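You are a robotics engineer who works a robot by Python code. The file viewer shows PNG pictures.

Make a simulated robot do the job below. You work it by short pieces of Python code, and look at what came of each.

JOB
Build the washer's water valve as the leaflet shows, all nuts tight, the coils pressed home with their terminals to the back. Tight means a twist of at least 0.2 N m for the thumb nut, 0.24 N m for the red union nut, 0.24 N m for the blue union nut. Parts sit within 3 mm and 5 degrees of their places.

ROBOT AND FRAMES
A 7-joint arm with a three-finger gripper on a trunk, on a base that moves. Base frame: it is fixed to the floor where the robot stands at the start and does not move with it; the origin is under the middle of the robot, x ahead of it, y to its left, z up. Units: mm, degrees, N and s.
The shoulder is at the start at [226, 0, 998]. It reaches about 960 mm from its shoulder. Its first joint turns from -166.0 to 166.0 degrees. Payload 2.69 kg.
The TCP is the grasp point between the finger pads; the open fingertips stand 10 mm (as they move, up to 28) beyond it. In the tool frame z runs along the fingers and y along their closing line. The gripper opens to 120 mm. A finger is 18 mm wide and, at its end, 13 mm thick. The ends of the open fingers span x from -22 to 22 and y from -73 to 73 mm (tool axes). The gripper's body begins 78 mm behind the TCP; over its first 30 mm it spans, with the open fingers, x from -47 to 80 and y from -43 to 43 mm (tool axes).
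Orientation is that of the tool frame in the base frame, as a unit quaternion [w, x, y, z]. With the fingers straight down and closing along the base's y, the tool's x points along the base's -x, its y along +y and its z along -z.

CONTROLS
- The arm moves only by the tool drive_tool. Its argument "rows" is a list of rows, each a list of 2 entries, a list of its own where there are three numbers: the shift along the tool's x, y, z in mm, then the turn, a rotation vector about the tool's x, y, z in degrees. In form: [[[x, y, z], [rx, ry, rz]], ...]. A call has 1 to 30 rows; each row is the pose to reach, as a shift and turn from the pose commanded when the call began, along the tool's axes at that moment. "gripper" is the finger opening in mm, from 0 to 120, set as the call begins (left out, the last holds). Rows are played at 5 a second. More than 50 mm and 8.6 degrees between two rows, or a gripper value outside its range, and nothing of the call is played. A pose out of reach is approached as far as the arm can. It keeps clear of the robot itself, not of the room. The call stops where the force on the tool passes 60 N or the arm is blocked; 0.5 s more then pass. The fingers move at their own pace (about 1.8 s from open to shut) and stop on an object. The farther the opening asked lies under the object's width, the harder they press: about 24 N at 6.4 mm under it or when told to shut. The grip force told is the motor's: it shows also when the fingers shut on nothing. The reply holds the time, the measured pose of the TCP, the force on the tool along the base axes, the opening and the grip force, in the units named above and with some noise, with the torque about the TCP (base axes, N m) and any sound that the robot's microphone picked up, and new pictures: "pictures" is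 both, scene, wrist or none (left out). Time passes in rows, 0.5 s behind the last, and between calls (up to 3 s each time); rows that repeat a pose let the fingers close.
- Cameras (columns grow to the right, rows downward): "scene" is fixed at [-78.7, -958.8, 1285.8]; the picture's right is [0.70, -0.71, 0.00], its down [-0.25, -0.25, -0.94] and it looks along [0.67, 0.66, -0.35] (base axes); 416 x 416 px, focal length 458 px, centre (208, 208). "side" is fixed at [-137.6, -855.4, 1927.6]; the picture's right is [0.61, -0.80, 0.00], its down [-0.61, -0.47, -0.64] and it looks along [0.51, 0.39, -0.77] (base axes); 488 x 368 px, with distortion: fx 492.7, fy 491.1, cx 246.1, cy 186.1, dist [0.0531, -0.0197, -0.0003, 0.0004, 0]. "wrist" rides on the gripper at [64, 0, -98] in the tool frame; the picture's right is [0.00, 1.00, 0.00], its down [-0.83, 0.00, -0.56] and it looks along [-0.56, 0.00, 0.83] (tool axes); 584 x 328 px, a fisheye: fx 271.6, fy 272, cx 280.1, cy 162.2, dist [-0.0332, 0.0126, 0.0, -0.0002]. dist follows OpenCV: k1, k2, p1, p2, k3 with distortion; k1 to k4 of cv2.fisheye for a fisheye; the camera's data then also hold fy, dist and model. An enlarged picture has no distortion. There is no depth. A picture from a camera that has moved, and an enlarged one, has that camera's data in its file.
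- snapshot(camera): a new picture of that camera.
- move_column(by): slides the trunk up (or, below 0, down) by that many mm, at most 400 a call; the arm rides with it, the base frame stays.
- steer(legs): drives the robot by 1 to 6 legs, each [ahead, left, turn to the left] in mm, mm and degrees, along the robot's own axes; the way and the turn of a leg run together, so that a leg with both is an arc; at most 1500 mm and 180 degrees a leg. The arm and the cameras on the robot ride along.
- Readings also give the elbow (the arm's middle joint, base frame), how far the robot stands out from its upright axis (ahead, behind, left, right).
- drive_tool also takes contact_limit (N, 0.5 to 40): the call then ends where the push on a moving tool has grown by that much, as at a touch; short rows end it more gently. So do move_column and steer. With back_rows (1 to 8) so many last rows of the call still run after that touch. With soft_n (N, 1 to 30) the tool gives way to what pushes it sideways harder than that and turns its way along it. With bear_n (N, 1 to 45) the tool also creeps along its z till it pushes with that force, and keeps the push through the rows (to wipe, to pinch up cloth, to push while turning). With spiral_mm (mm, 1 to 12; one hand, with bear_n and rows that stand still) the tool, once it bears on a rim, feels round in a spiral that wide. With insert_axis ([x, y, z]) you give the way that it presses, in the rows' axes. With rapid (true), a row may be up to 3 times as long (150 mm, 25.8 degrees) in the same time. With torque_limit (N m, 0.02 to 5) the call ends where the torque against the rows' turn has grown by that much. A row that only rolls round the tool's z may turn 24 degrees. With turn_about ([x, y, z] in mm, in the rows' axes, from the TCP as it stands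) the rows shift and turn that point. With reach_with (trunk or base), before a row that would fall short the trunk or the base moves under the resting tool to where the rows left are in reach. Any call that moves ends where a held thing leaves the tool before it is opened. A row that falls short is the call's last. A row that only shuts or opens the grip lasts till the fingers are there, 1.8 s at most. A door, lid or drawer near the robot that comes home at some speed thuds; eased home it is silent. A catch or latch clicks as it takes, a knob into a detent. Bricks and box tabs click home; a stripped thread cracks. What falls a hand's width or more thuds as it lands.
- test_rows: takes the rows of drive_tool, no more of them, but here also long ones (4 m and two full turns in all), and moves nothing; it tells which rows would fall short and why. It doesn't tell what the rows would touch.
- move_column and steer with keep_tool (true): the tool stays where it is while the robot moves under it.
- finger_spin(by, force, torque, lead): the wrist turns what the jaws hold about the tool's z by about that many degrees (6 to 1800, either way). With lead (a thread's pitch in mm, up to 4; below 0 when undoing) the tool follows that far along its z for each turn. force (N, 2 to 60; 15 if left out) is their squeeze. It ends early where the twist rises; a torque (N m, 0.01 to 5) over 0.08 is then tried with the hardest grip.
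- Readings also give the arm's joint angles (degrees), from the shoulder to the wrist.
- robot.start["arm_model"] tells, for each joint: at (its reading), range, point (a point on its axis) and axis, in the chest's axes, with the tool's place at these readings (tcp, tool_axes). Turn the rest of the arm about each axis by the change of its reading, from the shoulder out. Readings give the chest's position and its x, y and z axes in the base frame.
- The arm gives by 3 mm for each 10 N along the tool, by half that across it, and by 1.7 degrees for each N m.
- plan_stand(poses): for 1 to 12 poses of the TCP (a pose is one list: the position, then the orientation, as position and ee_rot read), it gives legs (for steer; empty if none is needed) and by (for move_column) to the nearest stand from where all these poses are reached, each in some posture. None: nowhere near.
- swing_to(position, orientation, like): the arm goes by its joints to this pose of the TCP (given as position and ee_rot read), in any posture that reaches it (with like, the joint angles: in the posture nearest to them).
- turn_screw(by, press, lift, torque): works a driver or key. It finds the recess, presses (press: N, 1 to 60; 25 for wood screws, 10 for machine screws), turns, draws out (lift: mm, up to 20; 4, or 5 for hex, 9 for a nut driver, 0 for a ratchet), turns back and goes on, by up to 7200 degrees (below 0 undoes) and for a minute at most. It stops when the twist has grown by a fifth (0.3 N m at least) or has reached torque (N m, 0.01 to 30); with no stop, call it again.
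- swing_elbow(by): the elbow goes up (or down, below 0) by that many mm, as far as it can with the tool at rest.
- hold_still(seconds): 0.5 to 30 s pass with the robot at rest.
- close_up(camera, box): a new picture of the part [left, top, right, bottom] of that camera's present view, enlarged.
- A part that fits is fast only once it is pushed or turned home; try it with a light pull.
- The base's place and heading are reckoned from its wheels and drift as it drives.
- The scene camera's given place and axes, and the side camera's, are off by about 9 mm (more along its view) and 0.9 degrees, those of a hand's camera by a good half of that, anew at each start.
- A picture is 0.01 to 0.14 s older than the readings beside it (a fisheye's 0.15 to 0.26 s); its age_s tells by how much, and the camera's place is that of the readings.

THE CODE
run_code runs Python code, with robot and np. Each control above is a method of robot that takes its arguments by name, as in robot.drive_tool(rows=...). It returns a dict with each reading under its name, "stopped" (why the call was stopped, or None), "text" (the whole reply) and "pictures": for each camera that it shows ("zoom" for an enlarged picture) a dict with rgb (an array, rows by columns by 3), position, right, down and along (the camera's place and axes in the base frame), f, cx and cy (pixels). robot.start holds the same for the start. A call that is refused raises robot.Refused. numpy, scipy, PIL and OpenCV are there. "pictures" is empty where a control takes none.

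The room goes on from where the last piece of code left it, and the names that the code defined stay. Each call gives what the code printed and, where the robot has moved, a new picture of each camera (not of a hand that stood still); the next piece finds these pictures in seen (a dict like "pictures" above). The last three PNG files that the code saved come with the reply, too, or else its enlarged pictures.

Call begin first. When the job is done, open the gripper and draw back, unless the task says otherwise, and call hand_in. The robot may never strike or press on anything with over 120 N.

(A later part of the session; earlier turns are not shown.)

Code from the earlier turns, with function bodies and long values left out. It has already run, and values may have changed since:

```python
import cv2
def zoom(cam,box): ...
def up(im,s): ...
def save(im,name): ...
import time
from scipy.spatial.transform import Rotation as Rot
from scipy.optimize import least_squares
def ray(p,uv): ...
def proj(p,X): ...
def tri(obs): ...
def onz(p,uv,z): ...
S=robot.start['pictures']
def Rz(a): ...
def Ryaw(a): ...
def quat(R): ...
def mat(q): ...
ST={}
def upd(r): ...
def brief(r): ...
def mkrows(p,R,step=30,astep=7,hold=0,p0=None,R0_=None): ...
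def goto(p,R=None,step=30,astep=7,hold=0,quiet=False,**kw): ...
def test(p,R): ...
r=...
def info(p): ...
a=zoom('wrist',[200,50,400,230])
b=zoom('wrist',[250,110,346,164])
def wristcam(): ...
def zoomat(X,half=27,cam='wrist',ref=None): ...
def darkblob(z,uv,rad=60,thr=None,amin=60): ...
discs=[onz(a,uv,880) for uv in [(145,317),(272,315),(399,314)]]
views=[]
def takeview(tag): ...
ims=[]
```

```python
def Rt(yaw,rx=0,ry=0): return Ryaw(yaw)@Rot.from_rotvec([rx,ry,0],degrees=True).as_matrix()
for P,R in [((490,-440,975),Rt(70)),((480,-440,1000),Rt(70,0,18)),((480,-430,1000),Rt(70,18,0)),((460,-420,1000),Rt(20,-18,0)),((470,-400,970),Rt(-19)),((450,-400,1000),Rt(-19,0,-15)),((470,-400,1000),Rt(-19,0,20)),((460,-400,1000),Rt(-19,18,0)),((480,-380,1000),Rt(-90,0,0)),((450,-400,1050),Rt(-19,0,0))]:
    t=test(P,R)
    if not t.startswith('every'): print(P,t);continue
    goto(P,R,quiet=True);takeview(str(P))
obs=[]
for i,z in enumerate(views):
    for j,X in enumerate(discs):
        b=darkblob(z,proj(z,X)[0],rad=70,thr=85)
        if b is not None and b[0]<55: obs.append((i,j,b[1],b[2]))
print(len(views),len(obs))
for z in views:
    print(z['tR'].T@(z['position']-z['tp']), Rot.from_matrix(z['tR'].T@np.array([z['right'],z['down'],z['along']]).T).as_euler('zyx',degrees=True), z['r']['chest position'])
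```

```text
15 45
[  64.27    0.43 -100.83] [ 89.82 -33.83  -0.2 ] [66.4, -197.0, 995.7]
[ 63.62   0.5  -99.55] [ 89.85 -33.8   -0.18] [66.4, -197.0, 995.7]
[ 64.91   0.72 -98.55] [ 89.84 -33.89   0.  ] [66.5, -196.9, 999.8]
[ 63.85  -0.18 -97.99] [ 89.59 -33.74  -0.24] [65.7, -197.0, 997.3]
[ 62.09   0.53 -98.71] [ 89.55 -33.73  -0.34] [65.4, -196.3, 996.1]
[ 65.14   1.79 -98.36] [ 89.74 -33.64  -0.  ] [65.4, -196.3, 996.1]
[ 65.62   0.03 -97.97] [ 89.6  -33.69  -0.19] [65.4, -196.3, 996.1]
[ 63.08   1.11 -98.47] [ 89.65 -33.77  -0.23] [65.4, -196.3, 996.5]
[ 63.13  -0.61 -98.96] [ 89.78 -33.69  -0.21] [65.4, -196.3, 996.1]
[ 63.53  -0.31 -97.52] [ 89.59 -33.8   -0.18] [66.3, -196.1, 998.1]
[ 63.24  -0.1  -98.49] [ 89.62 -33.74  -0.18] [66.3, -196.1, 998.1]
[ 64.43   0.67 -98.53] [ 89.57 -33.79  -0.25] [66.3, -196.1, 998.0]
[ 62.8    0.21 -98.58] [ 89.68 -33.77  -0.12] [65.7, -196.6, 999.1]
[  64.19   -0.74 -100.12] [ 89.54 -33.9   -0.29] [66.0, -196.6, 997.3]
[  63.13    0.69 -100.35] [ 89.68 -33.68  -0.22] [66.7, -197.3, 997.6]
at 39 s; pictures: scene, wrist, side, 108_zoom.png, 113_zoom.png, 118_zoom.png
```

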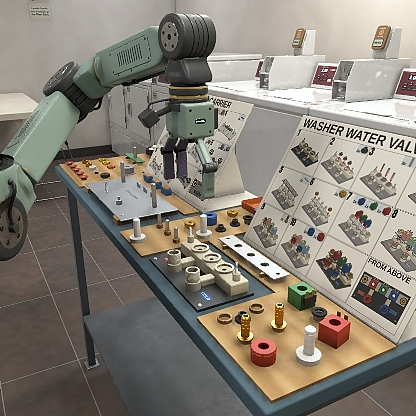

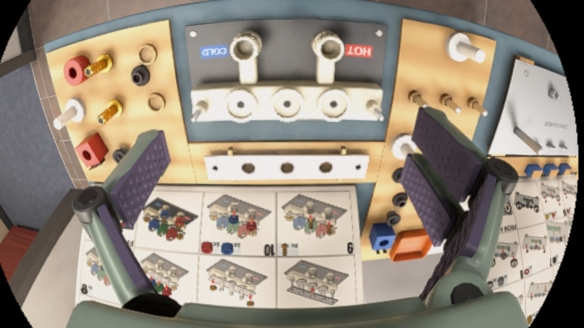

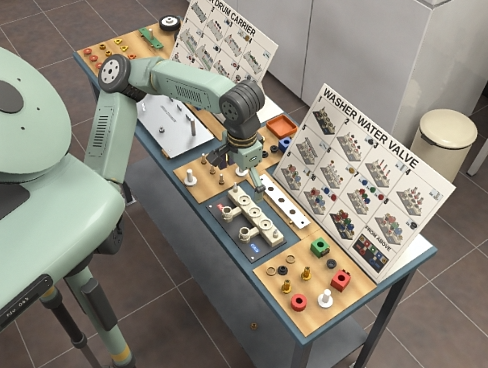

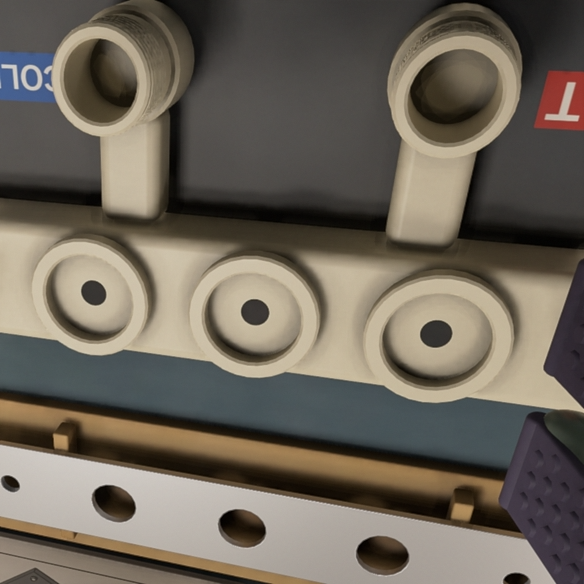

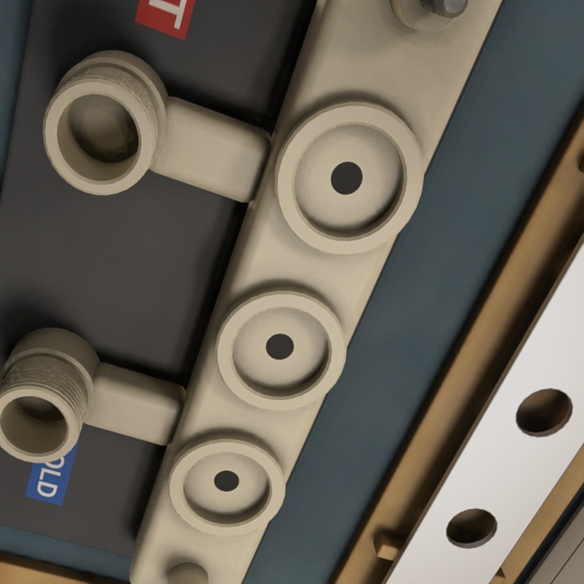

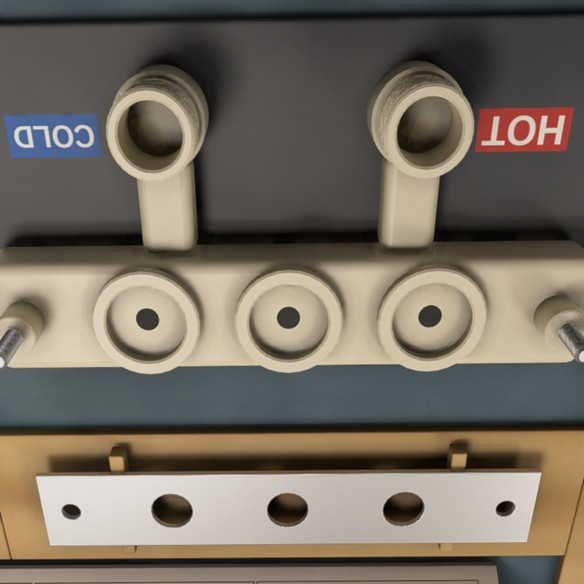

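```python
def camR(z): return np.array([z['right'],z['down'],z['along']],float).T
RC0=Rot.from_euler('zyx',[89.66,-33.76,-0.2],degrees=True).as_matrix();TC0=np.array([64,0.3,-98.5])
def campose(z,x,mode):
    dR=Rot.from_rotvec(x[3:6],degrees=True).as_matrix()
    if mode=='cam':
        Rc=camR(z);return z['position']+Rc@x[:3],Rc@dR
    Rc=z['tR']@RC0
    return z['tp']+z['tR']@TC0+Rc@x[:3],Rc@dR
def res(x,mode):
    out=[]
    for i,j,uv,A in obs:
        z=views[i];o,Rc=campose(z,x,mode);c=Rc.T@(x[6+3*j:9+3*j]-o)
        out+=list((np.array([z['f']*c[0]/c[2]+z['cx'],z['f']*c[1]/c[2]+z['cy']])-uv)*c[2]/z['f'])
    return np.array(out)
for mode in('cam','tcp'):
    s=least_squares(res,np.r_[np.zeros(6),np.ravel(discs)],args=(mode,))
    print(mode,s.x,'rms mm',np.sqrt(np.mean(s.fun**2)))
    print(s.fun.reshape(-1,6))
    print('sd',np.sqrt(np.diag(np.linalg.inv(s.jac.T@s.jac)))[:9]*np.sqrt(np.mean(s.fun**2)))
```

```text
cam [  -3.49    1.04   -2.35   -0.18   -0.49   -0.22  474.39 -458.13  889.25  489.41 -411.8   889.03  504.46 -365.49  888.78] rms mm 0.6066408805677945
[[ 0.3  -0.5   0.2  -0.61  0.14 -0.73]
 [-0.09  0.01 -0.03 -0.02  0.02 -0.05]
 [-0.45  0.85 -0.49  0.79 -0.51  0.69]
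 [ 0.52 -0.24  0.6  -0.09  0.7   0.07]
 [ 0.63 -0.49  0.71 -0.53  0.75 -0.55]
 [-0.83  1.72 -0.86  1.61 -0.89  1.56]
 [-0.17  0.54 -0.19  0.46 -0.22  0.39]
 [-0.27 -1.6  -0.25 -1.39 -0.23 -1.25]
 [ 0.79  0.04  0.71  0.08  0.64  0.17]
 [ 0.29 -0.77  0.25 -0.71  0.2  -0.66]
 [ 0.   -0.42  0.17 -0.43  0.35 -0.45]
 [-0.55  0.4  -0.7   0.53 -0.96  0.69]
 [-0.33  0.37 -0.28  0.3  -0.21  0.28]
 [ 0.62 -0.13  0.54 -0.2   0.43 -0.16]
 [-0.43  0.16 -0.36  0.16 -0.28  0.13]]
sd [1.11 1.05 1.19 0.24 0.27 0.23 0.31 0.45 1.03]
tcp [  -5.94   -0.97    0.61   -0.78    0.19    0.07  475.03 -456.88  889.44  489.73 -411.26  889.72  504.41 -365.68  890.09] rms mm 0.5612880615751871
[[ 0.45  0.11  0.59  0.1   0.73  0.12]
 [ 0.32  0.53  0.47  0.63  0.58  0.75]
 [-0.92 -0.25 -0.8  -0.13 -0.65 -0.06]
 [ 0.04 -0.29  0.07 -0.34  0.1  -0.42]
 [ 0.61  1.33  0.73  1.1   0.85  0.96]
 [ 0.21  0.31  0.09  0.32  0.02  0.37]
 [-1.03 -1.18 -0.84 -1.24 -0.61 -1.31]
 [ 0.54 -0.71  0.41 -0.73  0.29 -0.71]
 [-0.37  0.78 -0.39  0.68 -0.44  0.6 ]
 [ 0.25 -0.65  0.11 -0.67 -0.08 -0.69]
 [-0.23 -0.58 -0.06 -0.5   0.04 -0.4 ]
 [ 0.26  0.19  0.14  0.06 -0.09 -0.05]
 [-0.13  0.97 -0.17  0.99 -0.32  1.06]
 [-0.03 -0.32 -0.05 -0.32 -0.02 -0.46]
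 [-0.43  0.02 -0.22  0.02 -0.03  0.01]]
sd [1.03 0.98 1.1  0.23 0.25 0.21 0.29 0.42 0.96]
at 39 s; pictures: none, as the robot has not moved
```

```python
def grip(w,hold=1,quiet=False):
    r=upd(robot.drive_tool(rows=[[[0,0,0],[0,0,0]]]*hold,gripper=float(w)))
    if not quiet: brief(r)
    return r
grip(12,2)
ref=wristcam()
T=ST['p'].copy()
a=zoomat(T+[0,0,-10],half=80,ref=ref)
b=zoomat(T+[0,0,-10],half=34,cam='scene',ref=S['scene'])
c=zoomat(T+[0,0,-10],half=31,cam='side',ref=S['side'])
save(a['rgb'],'a.png');save(b['rgb'],'b.png');save(c['rgb'],'c.png')
fz12=(a,b,c)
```

```text
t 40.7 p [450.3, -400.3, 1049.4] F [0.1, 0.3, 0.3] M [-0.01, -0.03, -0.02] gap 12.2 gf 0.0 stop None
at 41 s; pictures: scene, wrist, side, a.png, b.png, c.png
```

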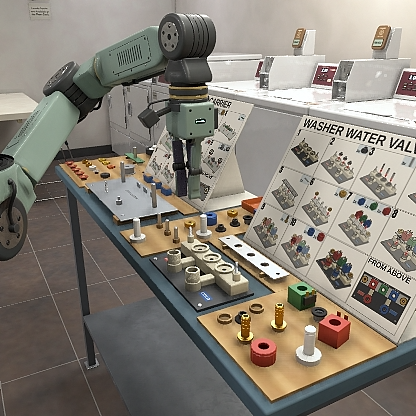

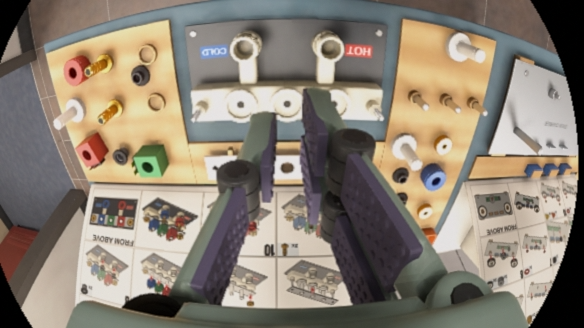

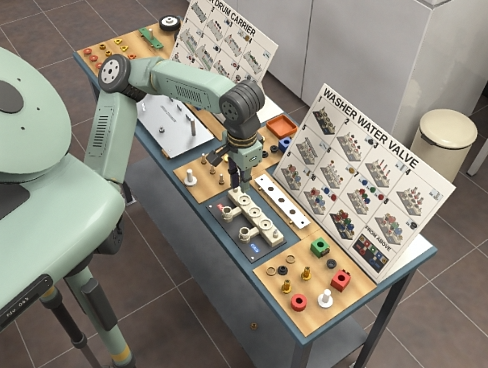

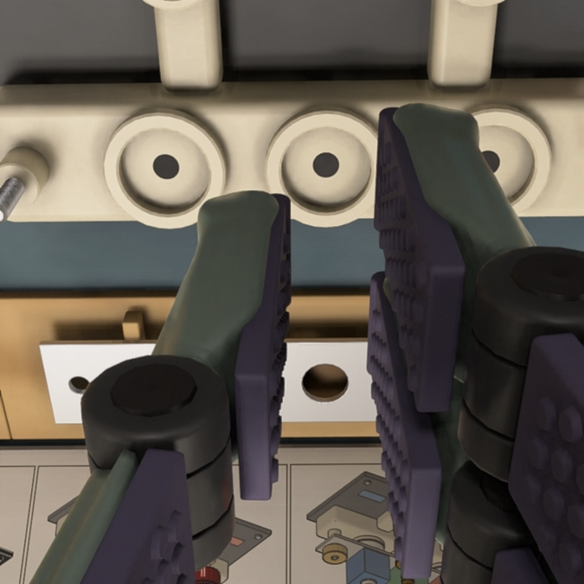

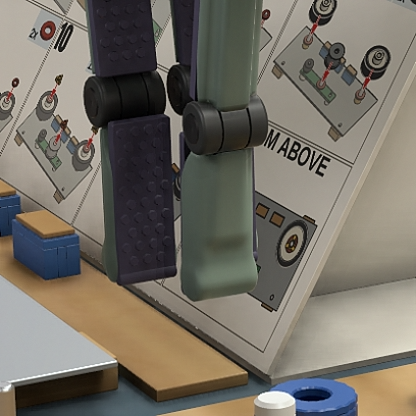

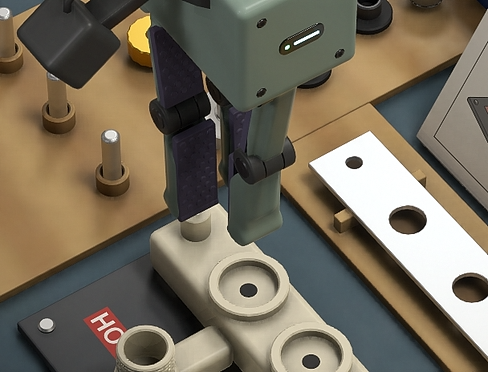

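```python
goto((450,-400,1030),-43)
T=ST['p'].copy()
b=zoomat(T+[0,0,-10],half=34,cam='scene',ref=S['scene'])
def mark(z,Xs,col=(255,0,0),im=None,size=10):
    im=z['rgb'].copy() if im is None else im
    for uv in proj(z,Xs): cv2.drawMarker(im,(int(round(uv[0])),int(round(uv[1]))),col,0,size,1)
    return im
pp=[T+ST['R']@np.array([x,-6,zz]) for x in(-22,-9,-4,4,9,22) for zz in(0,28)]
i1=mark(b,pp)
goto((450,-400,1030),47)
T=ST['p'].copy()
b2=zoomat(T+[0,0,-10],half=34,cam='scene',ref=S['scene'])
pp=[T+ST['R']@np.array([0,y,zz]) for y in(-19,-6,6,19) for zz in(0,28)]
i2=mark(b2,pp)
goto((450,-400,1030),137)
T=ST['p'].copy()
b3=zoomat(T+[0,0,-10],half=34,cam='scene',ref=S['scene'])
pp=[T+ST['R']@np.array([x,6,zz]) for x in(-22,-9,-4,4,9,22) for zz in(0,28)]
i3=mark(b3,pp)
save(np.hstack([i1,i2,i3]),'a.png')
```

```text
t 42.0 p [449.9, -398.3, 1030.9] F [0.0, 0.0, 0.2] M [0.0, -0.03, 0.02] gap 12.2 gf 0.1 stop None
t 45.0 p [449.2, -401.0, 1030.3] F [0.0, 0.1, -0.3] M [-0.01, 0.01, -0.01] gap 12.2 gf 0.0 stop None
t 48.1 p [450.9, -400.1, 1030.3] F [-0.3, 0.5, 0.0] M [0.0, -0.04, 0.0] gap 12.2 gf 0.1 stop None
at 48 s; pictures: scene, wrist, side, a.png
```

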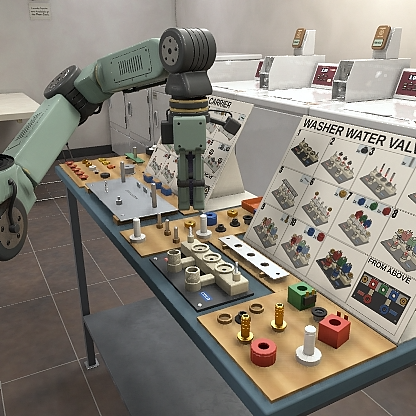

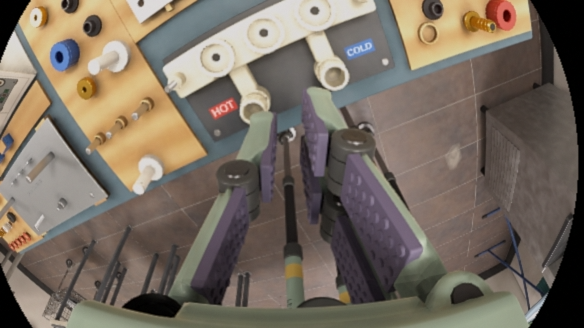

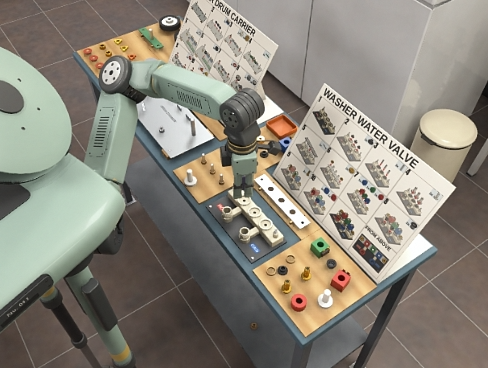

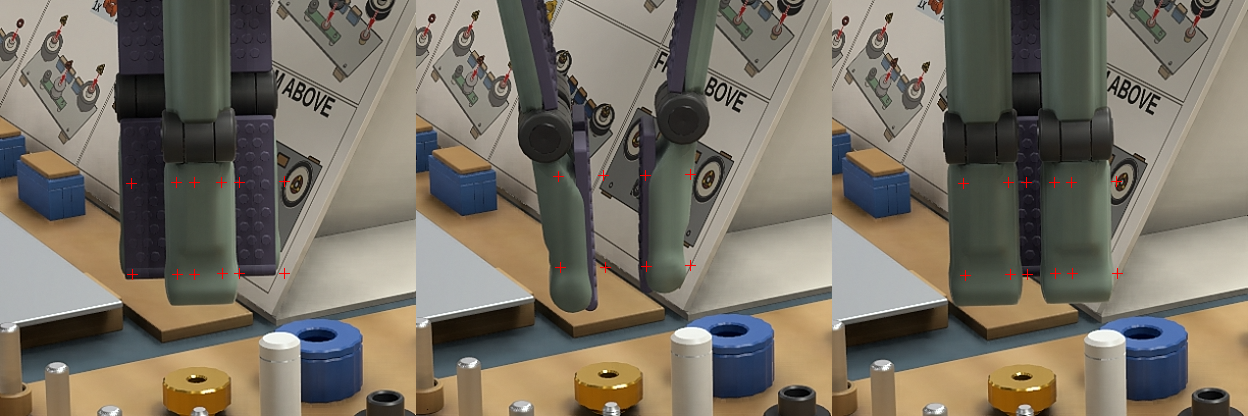

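```python
# command tracking
CM={'p':ST['p'].copy(),'R':ST['R'].copy()}
def go(p,R=None,step=30,astep=7,hold=0,quiet=True,**kw):
    """move by exact relative commands (tracked command pose)"""
    R=CM['R'] if R is None else (Ryaw(R) if np.isscalar(R) else R)
    p=np.array(p,float)
    while True:
        rows=mkrows(p,R,step,astep,hold,CM['p'],CM['R'])
        part=len(rows)>30
        if part: rows=rows[:24]
        r=upd(robot.drive_tool(rows=rows,**kw))
        if r['stopped'] or 'short' in r['text']:
            print('STOP/short:',r['text']);CM['p']=ST['p'].copy();CM['R']=ST['R'].copy();return r
        d,rv=rows[-1]
        CM['p']=CM['p']+CM['R']@np.array(d);CM['R']=CM['R']@Rot.from_rotvec(rv,degrees=True).as_matrix()
        if not part: break
    if not quiet: brief(r)
    return r
views2=[]
def takeview2(tag=''):
    upd(robot.hold_still(seconds=0.6))
    ref=wristcam()
    z=zoomat(np.array([495,-413,885]),half=110,ref=ref);z['tag']=tag;z['r']=ST['r'];z['cp']=CM['p'].copy();z['cR']=CM['R'].copy()
    views2.append(z)
    print(tag,'meas-cmd',ST['p']-CM['p'],Rot.from_matrix(CM['R'].T@ST['R']).as_rotvec(degrees=True))
    return z
grip(120,2)
for P,R in [((470,-405,1000),Rt(137)),((470,-405,1000),Rt(72)),((470,-405,1000),Rt(27)),((470,-405,1000),Rt(-18)),((470,-405,1000),Rt(-63)),((470,-405,1000),Rt(-90)),
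            ((470,-405,1000),Rt(-18,0,18)),((470,-405,1000),Rt(-18,0,-15)),((470,-405,1000),Rt(-18,18,0)),((470,-405,1000),Rt(-18,-18,0)),
            ((470,-405,1000),Rt(-18)),((470,-405,1040),Rt(-18)),((470,-405,960),Rt(-18)),((440,-405,980),Rt(-18)),((490,-405,980),Rt(-18)),((470,-445,980),Rt(-18)),((470,-365,980),Rt(-18)),((470,-405,1000),Rt(-18))]:
    t=test(P,R)
    if not t.startswith('every'): print(P,t);continue
    go(P,R);takeview2(str(P))
save(np.vstack([np.hstack([cv2.resize(z['rgb'],(292,292)) for z in (views2+views2)[i:i+6]]) for i in (0,6,12)]),'a.png')
save(up(views2[-1]['rgb'],2),'b.png')
```

```text
t 50.0 p [450.8, -400.1, 1030.1] F [0.6, -0.5, 0.6] M [0.01, 0.0, -0.01] gap 120.3 gf 0.0 stop None
(470, -405, 1000) meas-cmd [-0.4 -0.3  0.1] [-0.11  0.04  0.43]
(470, -405, 1000) meas-cmd [-0.4  0.3 -0.6] [-0.   -0.    0.55]
(470, -405, 1000) meas-cmd [ 0.3 -0.3 -0.1] [ 0.05 -0.22  0.4 ]
(470, -405, 1000) meas-cmd [-0.5  0.8 -0.2] [-0.02 -0.11  0.3 ]
(470, -405, 1000) meas-cmd [-0.9  0.7 -0.2] [-0.    0.    0.34]
(470, -405, 1000) meas-cmd [-0.5  0.8 -0.2] [-0.08 -0.08  0.32]
(470, -405, 1000) meas-cmd [-0.8  1.  -0.3] [-0.32 -0.01  0.13]
(470, -405, 1000) meas-cmd [-0.1  0.4  0.1] [0.02 0.22 0.22]
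(470, -405, 1000) meas-cmd [-0.2 -1.1  1.4] [-0.08 -0.09  0.42]
(470, -405, 1000) meas-cmd [-0.1 -1.3  1.1] [-0.05 -0.    0.41]
(470, -405, 1000) meas-cmd [-0.3  0.1 -0.7] [ 0.11 -0.02  0.42]
(470, -405, 1040) meas-cmd [ 0.1 -1.6 -0.1] [0.   0.   0.42]
(470, -405, 960) meas-cmd [-0.7 -0.8 -0.9] [ 0.11 -0.02  0.42]
(440, -405, 980) meas-cmd [-0.2 -0.3 -0.2] [ 0.11 -0.02  0.42]
(490, -405, 980) meas-cmd [ 1.3 -0.6  0.1] [0.   0.   0.42]
(470, -445, 980) meas-cmd [-0.6 -0.3 -1.4] [ 0.11 -0.02  0.53]
(470, -365, 980) meas-cmd [-0.8 -1.4  0.5] [0.   0.   0.53]
(470, -405, 1000) meas-cmd [ 0.  -0.9 -0.5] [ 0.11 -0.02  0.53]
at 84 s; pictures: scene, wrist, side, a.png, b.png
```

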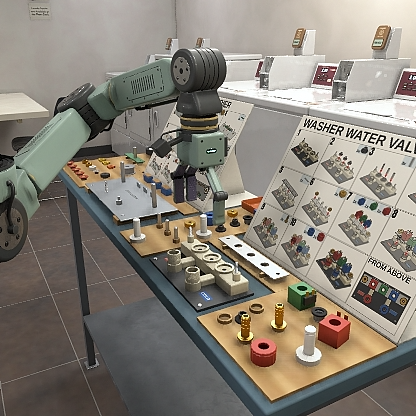

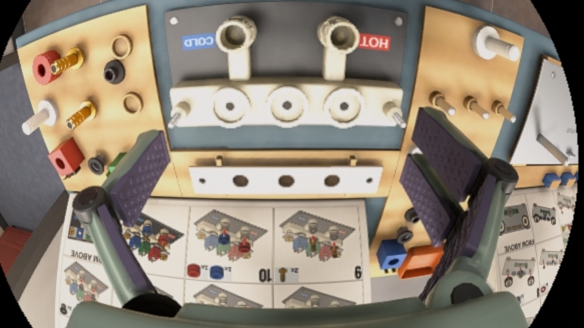

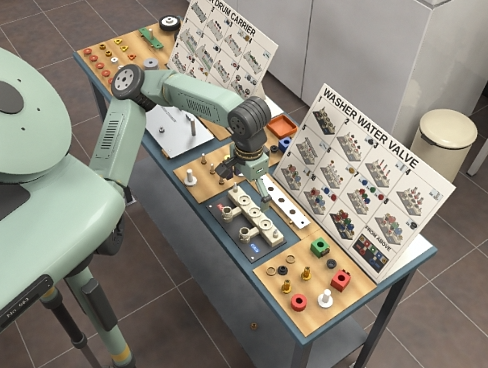

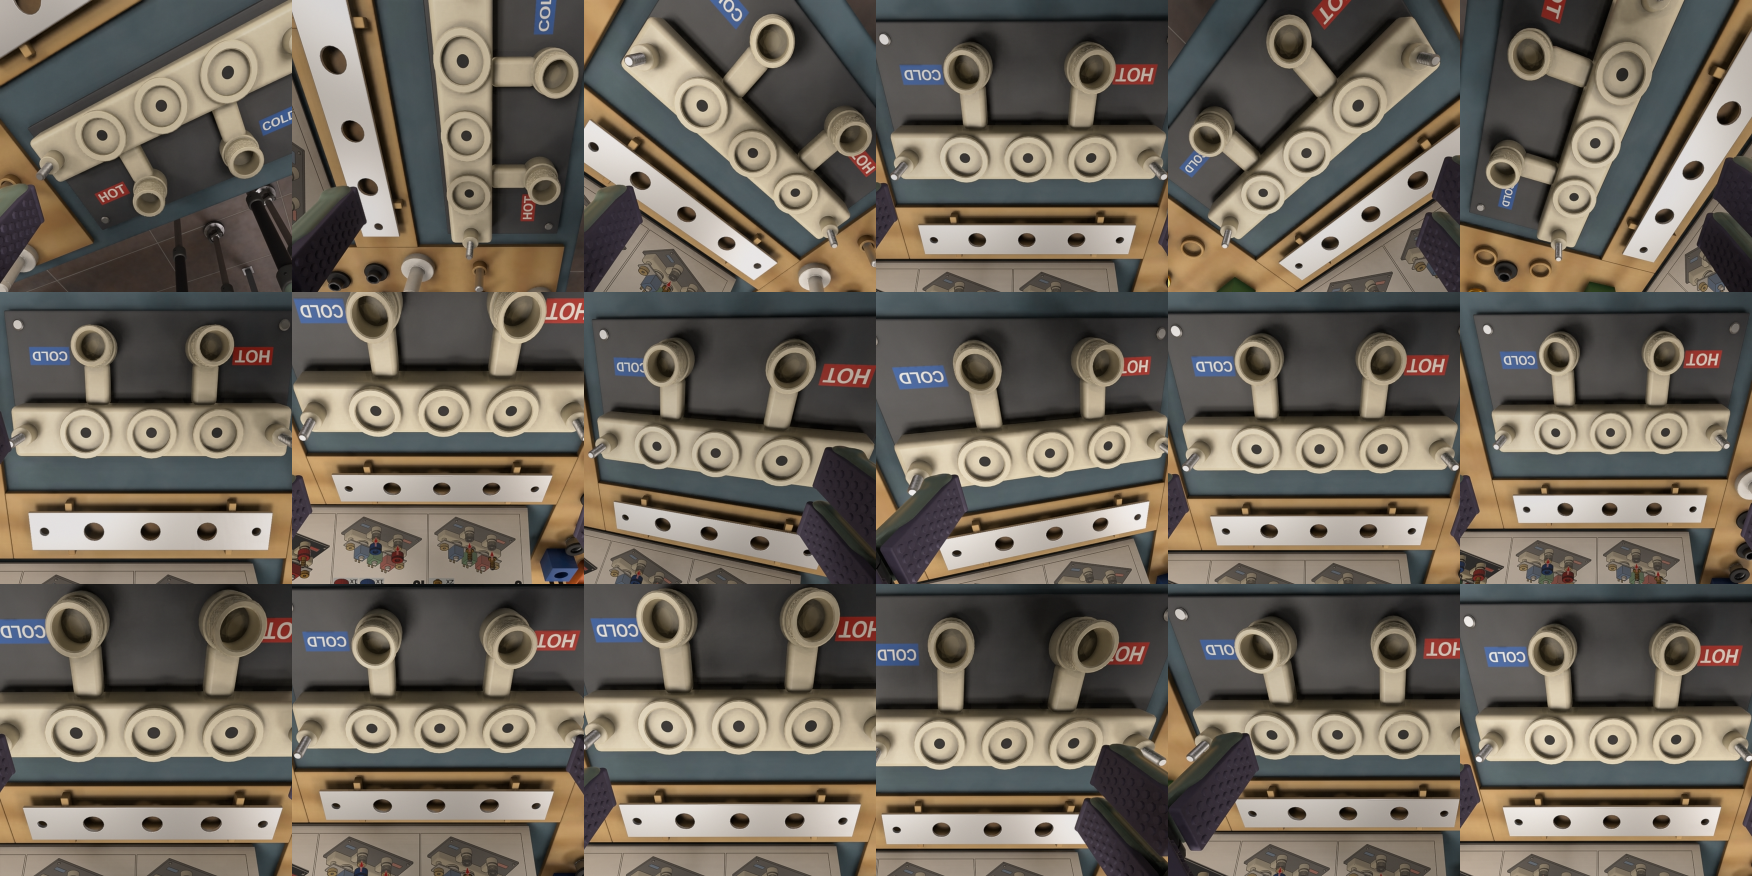

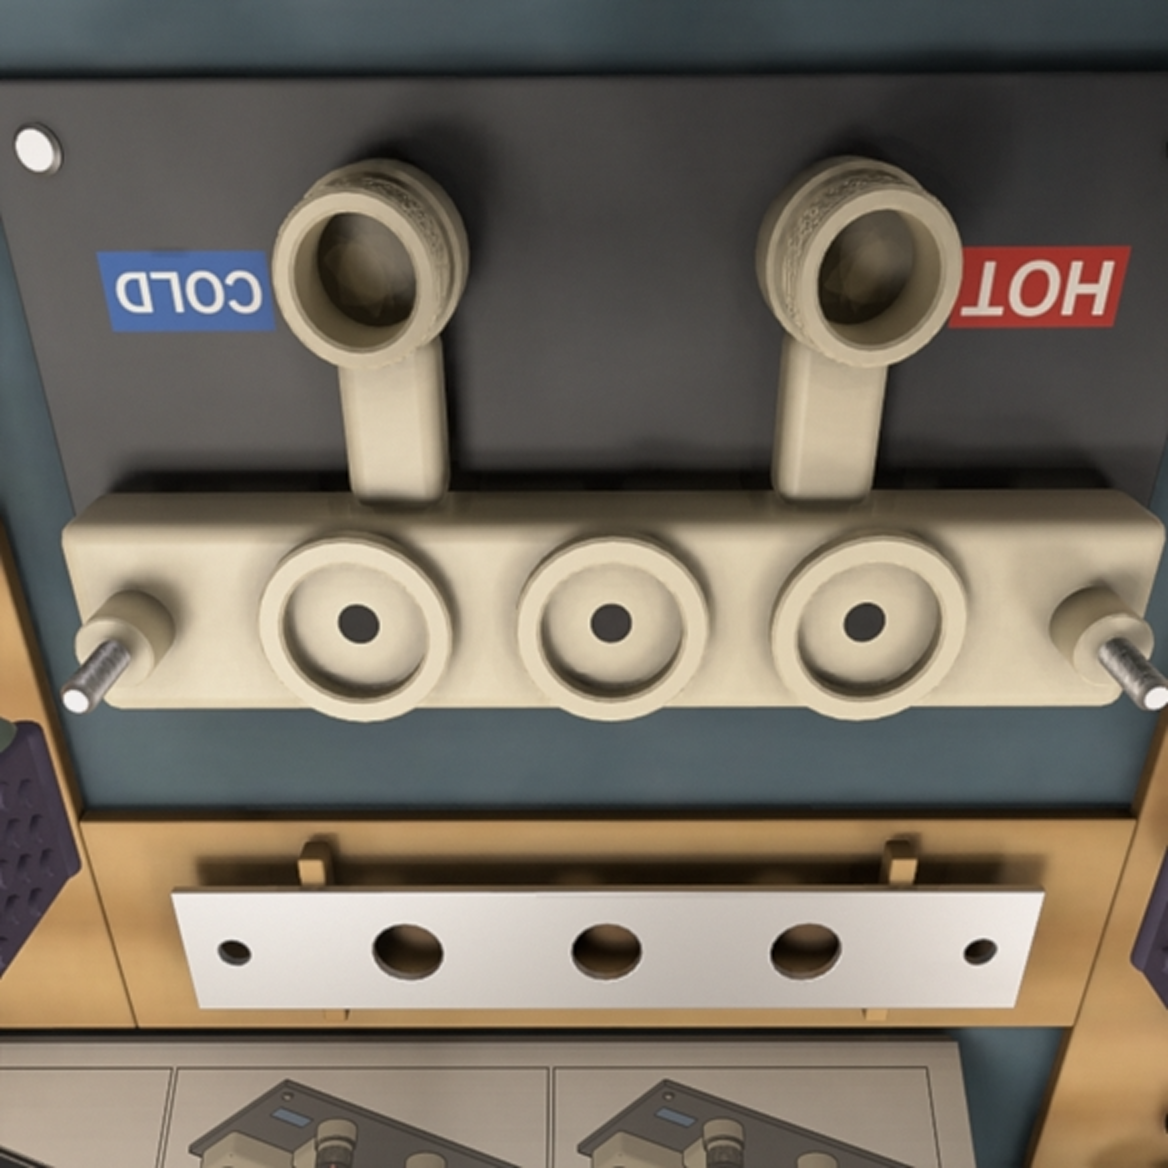

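```python
zl=views2[-1]
D0=[np.array(x) for x in [(474.7,-457.5,889.3),(489.6,-411.5,889.3),(504.4,-365.6,889.3)]]
def calcam(z,x=np.array([-4.7,0,-0.9,-0.48,-0.15,-0.08])):
    o,Rc=campose(z,x,'cam');q=dict(z);q.update(position=o,right=Rc[:,0],down=Rc[:,1],along=Rc[:,2]);return q
L0=D0+[onz(calcam(zl),np.array(uv)/2,872) for uv in [(234,952),(408,951),(606,951),(805,951),(980,951)]]
print(L0)
obs2=[]
for i,z in enumerate(views2):
    q=calcam(z)
    for j,X in enumerate(L0):
        uv=proj(q,X)[0]
        if min(uv)<15 or max(uv)>570: continue
        b=darkblob(z,uv,rad=45,thr=110 if j<3 else 135,amin=40)
        if b is not None and b[0]<20: obs2.append((i,j,b[1],b[2]))
print(len(obs2))
def campose2(z,x,mode):
    dR=Rot.from_rotvec(x[3:6],degrees=True).as_matrix()
    if mode=='cam':
        Rc=camR(z);return z['position']+Rc@(RC0.T@x[:3]),Rc@dR
    p,R=(z['tp'],z['tR']) if mode=='tcp' else (z['cp'],z['cR'])
    return p+R@(TC0+x[:3]),R@RC0@dR
def res2(x,mode):
    out=[]
    for i,j,uv,A in obs2:
        z=views2[i];o,Rc=campose2(z,x,mode);c=Rc.T@(x[6+3*j:9+3*j]-o)
        out+=list((np.array([z['f']*c[0]/c[2]+z['cx'],z['f']*c[1]/c[2]+z['cy']])-uv)*c[2]/z['f'])
    return np.array(out)
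SOL={}
for mode in('cam','tcp','cmd'):
    s=least_squares(res2,np.r_[np.zeros(6),np.ravel(L0)],args=(mode,),loss='soft_l1',f_scale=0.5);SOL[mode]=s
    print(mode,s.x[:6],'rms mm',np.sqrt(np.mean(s.fun**2)));print(s.x[6:].reshape(-1,3))
    print('sd',np.sqrt(np.diag(np.linalg.inv(s.jac.T@s.jac)))[:9]*np.sqrt(np.mean(s.fun**2)))
f=SOL['cmd'].fun.reshape(-1,2)
for i in range(len(views2)):
    print(i,np.array([f[k] for k,o in enumerate(obs2) if o[0]==i]).ravel())
```

```text
[array([ 474.7, -457.5,  889.3]), array([ 489.6, -411.5,  889.3]), array([ 504.4, -365.6,  889.3]), array([ 549.83, -527.51,  872.  ]), array([ 562.89, -486.22,  872.  ]), array([ 578.05, -439.46,  872.  ]), array([ 593.27, -392.54,  872.  ]), array([ 606.64, -351.32,  872.  ])]
134
cam [ 0.01 -4.15 -2.53 -0.33 -0.07 -0.11] rms mm 0.5842867458832337
[[ 475.04 -457.09  890.47]
 [ 489.93 -411.03  890.44]
 [ 504.84 -364.94  890.35]
 [ 548.02 -525.58  876.93]
 [ 560.16 -484.47  878.06]
 [ 575.33 -438.53  877.69]
 [ 590.47 -392.43  877.42]
 [ 601.7  -352.48  879.45]]
sd [0.82 0.72 0.72 0.2  0.18 0.14 0.35 0.4  1.1 ]
tcp [-2.75 -5.37 -1.54  0.16 -0.02  0.1 ] rms mm 0.5938601686247422
[[ 474.68 -456.42  892.08]
 [ 489.41 -411.22  892.15]
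 [ 504.3  -365.94  891.85]
 [ 546.54 -524.05  877.45]
 [ 559.32 -484.11  877.7 ]
 [ 574.26 -438.64  877.71]
 [ 589.47 -393.11  877.39]
 [ 600.6  -353.81  879.56]]
sd [0.87 0.73 0.77 0.2  0.19 0.16 0.31 0.35 1.09]
cmd [-1.1  -4.14  1.23 -0.32 -0.48  0.29] rms mm 0.42087097974770316
[[ 474.98 -456.28  890.44]
 [ 489.6  -411.06  890.59]
 [ 504.23 -365.9   890.62]
 [ 546.1  -523.34  877.74]
 [ 559.   -483.75  877.59]
 [ 573.58 -438.37  877.74]
 [ 588.11 -393.09  877.93]
 [ 600.73 -353.64  878.26]]
sd [0.49 0.46 0.45 0.12 0.12 0.1  0.2  0.22 0.63]
0 [ 0.35 -0.24  0.32 -0.17  0.27 -0.09]
1 [ 0.05  0.22 -0.03  0.18 -0.1   0.2   0.19 -0.09  0.15 -0.09  0.08 -0.04 -0.09 -0.13]
2 [ 0.12  0.57  0.02  0.54 -0.06  0.45  0.4   0.35  0.3   0.38  0.24  0.39  0.14  0.32  0.1   0.32]
3 [ 0.28  0.03  0.3  -0.04  0.3  -0.07  0.49  0.13  0.47  0.12  0.49  0.11  0.52  0.05  0.58 -0.05]
4 [-0.06 -0.06 -0.13 -0.07 -0.19 -0.13  0.14  0.18  0.06  0.05  0.02 -0.01 -0.02 -0.04]
5 [ 0.22  0.05  0.14 -0.01  0.01 -0.04  0.45  0.06  0.35  0.02  0.19 -0.05  0.03 -0.06]
6 [ 1.04 -0.1   0.94 -0.19  1.01 -0.28  1.47 -0.16  1.35 -0.14  1.3  -0.18  1.37 -0.19  1.44 -0.17]
7 [ 0.09 -0.39  0.15 -0.57  0.15 -0.75  0.48 -0.65  0.52 -0.71  0.46 -0.88  0.47 -1.08  0.47 -1.31]
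8 [ 0.08  0.64 -0.    0.66 -0.04  0.7   0.02  0.73 -0.01  0.73 -0.08  0.8  -0.11  0.88]
9 [ 0.19 -0.2   0.23 -0.12  0.25 -0.05  0.1  -0.41  0.09 -0.28  0.14 -0.15  0.16 -0.12  0.12  0.01]
10 [ 0.3  -0.13  0.49 -0.16  0.55 -0.12  0.05 -0.02  0.15  0.04  0.29  0.07  0.38  0.08  0.45  0.04]
11 [-0.58  0.06 -0.61  0.06 -0.75  0.15 -0.73  0.03 -0.68  0.04 -0.72 -0.02 -0.76  0.   -0.93 -0.07]
12 [-0.3  -0.08 -0.22 -0.04 -0.16  0.01 -0.57 -0.08 -0.4  -0.   -0.37  0.05 -0.31  0.08 -0.33  0.06]
13 [ 0.02 -0.05 -0.01  0.03 -0.09  0.04 -0.07 -0.12 -0.1  -0.12 -0.16 -0.09 -0.16 -0.09 -0.24 -0.06]
14 [-0.26  0.54 -0.13  0.58 -0.06  0.59 -0.37  0.63 -0.27  0.69 -0.22  0.7  -0.16  0.69 -0.16  0.7 ]
15 [-0.08 -0.23 -0.22 -0.19 -0.39 -0.16 -0.17 -0.47 -0.3  -0.36 -0.37 -0.38 -0.45 -0.38]
16 [-0.35  0.19 -0.3   0.26 -0.16  0.26 -0.48  0.24 -0.37  0.3  -0.32  0.29 -0.25  0.36 -0.32  0.37]
17 [-0.75 -0.55 -0.66 -0.49 -0.46 -0.48 -0.93 -0.38 -0.86 -0.36 -0.75 -0.33 -0.6  -0.31 -0.56 -0.32]
at 84 s; pictures: none, as the robot has not moved
```

```python
from scipy.ndimage import map_coordinates, gaussian_filter
YV=-17.95;OV=np.array([489.6,-411.1,0]);RV=Rz(YV)
def V2B(v): return OV+np.array(v,float)@RV.T
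def B2V(b): return (np.array(b,float)-OV)@RV
HE=SOL['cmd'].x[:6].copy()
def HEpose(x=None):
    x=HE if x is None else x
    return TC0+x[:3],RC0@Rot.from_rotvec(x[3:6],degrees=True).as_matrix()
def setcam(z,o,Rc):
    q=dict(z);q.update(position=np.array(o),right=Rc[:,0],down=Rc[:,1],along=Rc[:,2]);return q
def camV(z,mode='cmd'):
    """picture with camera pose in the valve frame"""
    t,R=HEpose()
    p,Rr=(z['cp'],z['cR']) if mode=='cmd' else (z['tp'],z['tR'])
    return setcam(z,B2V(p+Rr@t),RV.T@Rr@R)
def circ(C,r,n=72,a0=0,a1=360):
    a=np.radians(np.linspace(a0,a1,n,endpoint=False));return np.c_[C[0]+r*np.cos(a),C[1]+r*np.sin(a),np.full(n,C[2])]
def rays(q,uv):
    uv=np.atleast_2d(uv);return ((uv[:,:1]-q['cx'])/q['f'])*q['right']+((uv[:,1:]-q['cy'])/q['f'])*q['down']+q['along']
def backz(q,uv,h):
    d=rays(q,uv);return q['position']+d*((h-q['position'][2])/d[:,2:3])
def edges(q,C,r,w=5,n=72,pol=0,a0=0,a1=360,minc=3,sig=0.8):
    key='_g%.1f'%sig
    if key not in q: q[key]=gaussian_filter(q['rgb'].astype(np.float32),(sig,sig,0))
    G=q[key]
    P=proj(q,circ(C,r,n,a0,a1));P2=proj(q,circ(C,r+0.1,n,a0,a1))
    N=P2-P;N/=np.linalg.norm(N,axis=1)[:,None]
    s=np.arange(-w,w+.01,0.25)
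    X=P[:,None,:]+s[None,:,None]*N[:,None,:]
    ok=(X.min((1,2))>1)&(X[...,0].max(1)<G.shape[1]-2)&(X[...,1].max(1)<G.shape[0]-2)
    v=np.stack([map_coordinates(G[...,c],[X[...,1],X[...,0]],order=3 if False else 1) for c in range(3)],-1)
    g=(v[:,4:]-v[:,:-4])
    g=np.linalg.norm(g,axis=2)/1.73 if pol==0 else pol*g.mean(2)
    out=[]
    for i in range(n):
        if not ok[i]: continue
        k=np.argmax(g[i])
        if k<2 or k>g.shape[1]-3 or g[i,k]<minc: continue
        lo,hi=max(0,k-4),min(g.shape[1],k+5);ww=np.maximum(g[i,lo:hi]-0.5*g[i,k],0)
        t=(s[2:-2][lo:hi]*ww).sum()/ww.sum()
        out.append(P[i]+t*N[i])
    return np.array(out).reshape(-1,2)
def draw(q,circs,s=2,col=(255,0,0),pts=None):
    im=up(q['rgb'],s).copy()
    for C,r in circs:
        P=(proj(q,circ(C,r,48))+0.5)*s-0.5
        for p in P:
            if abs(p).max()<5000: cv2.circle(im,(int(round(p[0])),int(round(p[1]))),1,col,-1)
    if pts is not None:
        for p in (np.array(pts)+.5)*s-.5: cv2.circle(im,(int(round(p[0])),int(round(p[1]))),1,(0,255,0),-1)
    return im
print(B2V(SOL['cmd'].x[6:].reshape(-1,3)))
for k in (10,15,16,1):
    pass
def ortho(q,h,x0,x1,y0,y1,s=5):
    xs=np.arange(x1,x0,-1/s);ys=np.arange(y1,y0,-1/s)
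    X,Y=np.meshgrid(xs,ys,indexing='ij');uv=proj(q,np.c_[X.ravel(),Y.ravel(),np.full(X.size,h)]).astype(np.float32)
    return cv2.remap(q['rgb'],uv[:,0].reshape(X.shape),uv[:,1].reshape(X.shape),cv2.INTER_CUBIC)
def clicktri(lst): return tri([(camV(views2[i]),np.array(uv)) for i,uv in lst])
def mos(i,uv): return (i,((uv[0]-292*(i%6))*2,(uv[1]-292*(i//6))*2))
print('inletC',clicktri([(17,(180,138)),mos(1,(554,73)),mos(5,(1503,174)),mos(15,(950,644)),mos(16,(1254,647))]))
print('inletH',clicktri([(17,(438,139)),mos(1,(545,190)),mos(5,(1530,55)),mos(15,(1097,644)),mos(16,(1393,648))]))
print('studC',clicktri([(17,(37,349)),mos(2,(629,61)),mos(5,(1557,258)),mos(4,(1226,243))]))
print('studH',clicktri([(17,(577,348)),mos(1,(470,255)),mos(0,(45,174)),mos(2,(833,243))]))
print('screwC',clicktri([(17,(18,74)),mos(5,(1480,207)),mos(6,(18,324))]))
print('screwH',clicktri([mos(1,(548,227)),mos(0,(105,220)),mos(6,(285,325))]))
```

```text
[[  0.01 -47.49 890.44]
 [ -0.01   0.04 890.59]
 [ -0.01  47.51 890.62]
 [ 88.34 -89.37 877.74]
 [ 88.41 -47.72 877.59]
 [ 88.3   -0.06 877.74]
 [ 88.16  47.5  877.93]
 [ 88.02  88.91 878.26]]
inletC (array([-59.57, -40.78, 896.97]), [2.17, 1.94, 1.12, 1.65, 1.81])
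inletH (array([-59.83,  40.15, 900.54]), [1.26, 0.86, 1.23, 1.62, 1.26])
studC (array([ -0.02, -89.03, 921.1 ]), [1.07, 0.7, 1.3, 1.46])
studH (array([ -0.48,  87.25, 921.86]), [2.39, 0.61, 1.75, 0.5])
screwC (array([-75.41, -96.55, 868.46]), [0.96, 0.59, 1.09])
screwH (array([-74.28,  96.16, 869.38]), [0.13, 0.31, 0.31])
at 84 s; pictures: none, as the robot has not moved
```

```python
def pnp(q,feats,w=(6,3,2),prior=(2.0,0.5),fs=0.08,verbose=False,ret=False):
    """feats: list of (C,r,pol[,a0,a1]); refine camera pose in V; prior sigma (mm,deg)"""
    o0=q['position'].copy();R0c=camR(q);x=np.zeros(6)
    ctr=np.mean([f[0] for f in feats],0)
    def mk(x):
        dR=Rot.from_rotvec(x[3:],degrees=True).as_matrix()
        return setcam(q,o0+x[:3],dR@R0c)
    for ww in w:
        qq=mk(x)
        E=[edges(qq,f[0],f[1],w=ww,pol=f[2],a0=f[3] if len(f)>3 else 0,a1=f[4] if len(f)>3 else 360) for f in feats]
        for k in qq:
            if k.startswith('_g'): q[k]=qq[k]
        def rs(x):
            qq=mk(x);o=[np.hypot(*(backz(qq,e,f[0][2])[:,:2]-np.array(f[0][:2])).T)-f[1] for f,e in zip(feats,E) if len(e)]
            return np.r_[np.concatenate(o),x[:3]/prior[0]*fs*1.5,x[3:]/prior[1]*fs*1.5]
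        s=least_squares(rs,x,loss='cauchy',f_scale=fs*max(1,ww/2));x=s.x
    if verbose: print('pnp d',x,'n',len(s.fun)-6,'med',np.median(abs(s.fun[:-6])).round(3),'inl',(abs(s.fun[:-6])<0.2).mean().round(2))
    return (mk(x),E) if ret else mk(x)
par=dict(r1=3.55,z2=895.5,r2=17.8,r3=13.6,xi=-60.,yi=41.,z3=900.,r4=13.,r5=10.,xp=89.2,yp=0.,ap=0.,z4=877.5,r6=8.,r7=3.7,ys=90.)
Z1=890.6
def model(p):
    F=[]
    for k in(-1,0,1):
        F+=[((0,48*k,Z1),p['r1'],1)]
    for k in(-1,0,1):
        F+=[((0,48*k,p['z2']),p['r2'],0),((0,48*k,p['z2']),p['r3'],0)]
    for k in(-1,1):
        F+=[((p['xi'],p['yi']*k,p['z3']),p['r4'],0),((p['xi'],p['yi']*k,p['z3']),p['r5'],0)]
    for y,r in[(-p['ys'],p['r7']),(-48,p['r6']),(0,p['r6']),(48,p['r6']),(p['ys'],p['r7'])]:
        F+=[((p['xp']-y*np.radians(p['ap']),p['yp']+y,p['z4']),r,1)]
    return F
F=model(par)
Q=[pnp(camV(z),F[:3]+F[13:],w=(6,4,2),verbose=True) for z in views2]
save(np.hstack([draw(Q[i],[(f[0],f[1]) for f in F],s=2)[:900] for i in (12,1)]),'a.png')
```

```text
pnp d [-4.78 -7.96  0.06  1.88 -1.27 -0.58] n 145 med 0.065 inl 0.79
pnp d [ 2.25 -2.51  0.04  0.63  0.55 -0.01] n 306 med 0.14 inl 0.59
pnp d [-0.61  0.02  0.61  0.06 -0.14  0.06] n 384 med 0.161 inl 0.55
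pnp d [ 0.74 -0.7   2.54  0.14  0.33  0.17] n 450 med 0.216 inl 0.47
pnp d [ 1.15  1.05  1.84 -0.32  0.45  0.17] n 330 med 0.15 inl 0.58
pnp d [ 1.61  2.29  0.62 -0.57  0.41  0.1 ] n 300 med 0.16 inl 0.58
pnp d [ 1.21 -2.3   2.53  0.63  0.46  0.39] n 358 med 0.19 inl 0.53
pnp d [ 1.33 -0.26  3.16 -0.06  0.77  0.29] n 473 med 0.233 inl 0.47
pnp d [-1.25  0.14  1.23  0.05 -0.27  0.07] n 424 med 0.197 inl 0.51
pnp d [ 1.27 -0.62  2.47  0.16  0.5   0.03] n 452 med 0.257 inl 0.43
pnp d [ 1.21  0.34  3.69 -0.01  0.58  0.03] n 459 med 0.244 inl 0.44
pnp d [ 1.57  0.03  2.8  -0.11  0.44 -0.04] n 492 med 0.233 inl 0.45
pnp d [ 0.8   0.19  3.05 -0.09  0.54 -0.02] n 383 med 0.202 inl 0.5
pnp d [ 0.92  0.1   3.01 -0.05  0.52 -0.  ] n 452 med 0.227 inl 0.47
pnp d [-0.85  0.07  1.74 -0.04 -0.12 -0.01] n 375 med 0.231 inl 0.46
pnp d [ 1.89  0.43  3.03 -0.25  0.79  0.06] n 338 med 0.125 inl 0.66
pnp d [ 0.74  0.69  2.99 -0.09  0.4  -0.07] n 474 med 0.235 inl 0.47
pnp d [ 0.64 -0.28  3.31 -0.07  0.51 -0.02] n 444 med 0.225 inl 0.47
at 84 s; pictures: none, as the robot has not moved
```

```python
from scipy.sparse import lil_matrix
def ba(Qs,par,keys,sel,w,fs,use):
    F=model(par)
    E=[[edges(Qs[i],F[j][0],F[j][1],w=w,pol=F[j][2],n=48) for j in sel] for i in use]
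    Q0=[camV(views2[i]) for i in use]
    def unpack(x):
        p=dict(par);p.update(zip(keys,x[:len(keys)]))
        qs=[setcam(Qs[i],Qs[i]['position']+y[:3],Rot.from_rotvec(y[3:],degrees=True).as_matrix()@camR(Qs[i])) for i,y in zip(use,x[len(keys):].reshape(-1,6))]
        return p,qs
    def rs(x):
        p,qs=unpack(x);F=model(p);o=[]
        for q,q0,Ei in zip(qs,Q0,E):
            for j,e in zip(sel,Ei):
                if len(e): o.append(np.hypot(*(backz(q,e,F[j][0][2])[:,:2]-np.array(F[j][0][:2])).T)-F[j][1])
            o.append((q['position']-q0['position'])/3*fs);o.append(Rot.from_matrix(camR(q)@camR(q0).T).as_rotvec(degrees=True)/0.15*fs)
        return np.concatenate(o)
    x0=np.r_[[par[k] for k in keys],np.zeros(6*len(use))]
    ns=[sum(len(e) for e in Ei)+6 for Ei in E];J=lil_matrix((sum(ns),len(x0)),dtype=int);J[:,:len(keys)]=1;c=0
    for i,n in enumerate(ns): J[c:c+n,len(keys)+6*i:len(keys)+6*i+6]=1;c+=n
    s=least_squares(rs,x0,loss='cauchy',f_scale=fs,jac_sparsity=J,x_scale='jac',max_nfev=40)
    p,qs=unpack(s.x);par.update(p)
    for i,q in zip(use,qs): Qs[i]=q
    print('med',np.median(abs(s.fun)).round(3),{k:round(float(par[k]),2) for k in keys})
t0=time.time()
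Q=[camV(z) for z in views2]
use=list(range(1,18))
for w,fs in((6,.4),(4,.2),(2,.1)):
    ba(Q,par,['r1','xp','yp','ap','z4','r6','r7','ys'],[0,1,2,13,14,15,16,17],w,fs,use)
print(time.time()-t0)
F=model(par)
save(np.hstack([draw(Q[i],[(f[0],f[1]) for f in F],s=2)[:900] for i in (12,1)]),'a.png')
```

```text
med 0.093 {'r1': 3.86, 'xp': 89.16, 'yp': -0.06, 'ap': -0.01, 'z4': 877.22, 'r6': 8.49, 'r7': 3.82, 'ys': 89.81}
med 0.079 {'r1': 3.87, 'xp': 89.24, 'yp': -0.06, 'ap': -0.01, 'z4': 877.3, 'r6': 8.5, 'r7': 3.82, 'ys': 89.93}
med 0.069 {'r1': 3.88, 'xp': 89.26, 'yp': -0.05, 'ap': -0.01, 'z4': 877.39, 'r6': 8.51, 'r7': 3.82, 'ys': 90.01}
18.123900651931763
at 84 s; pictures: none, as the robot has not moved
```

```python
save(draw(Q[12],[(f[0],f[1]) for f in F],s=2)[:800],'a.png')
save(draw(Q[1],[(f[0],f[1]) for f in F],s=2)[:1000],'b.png')
```

```text
at 84 s; pictures: a.png, b.png
```

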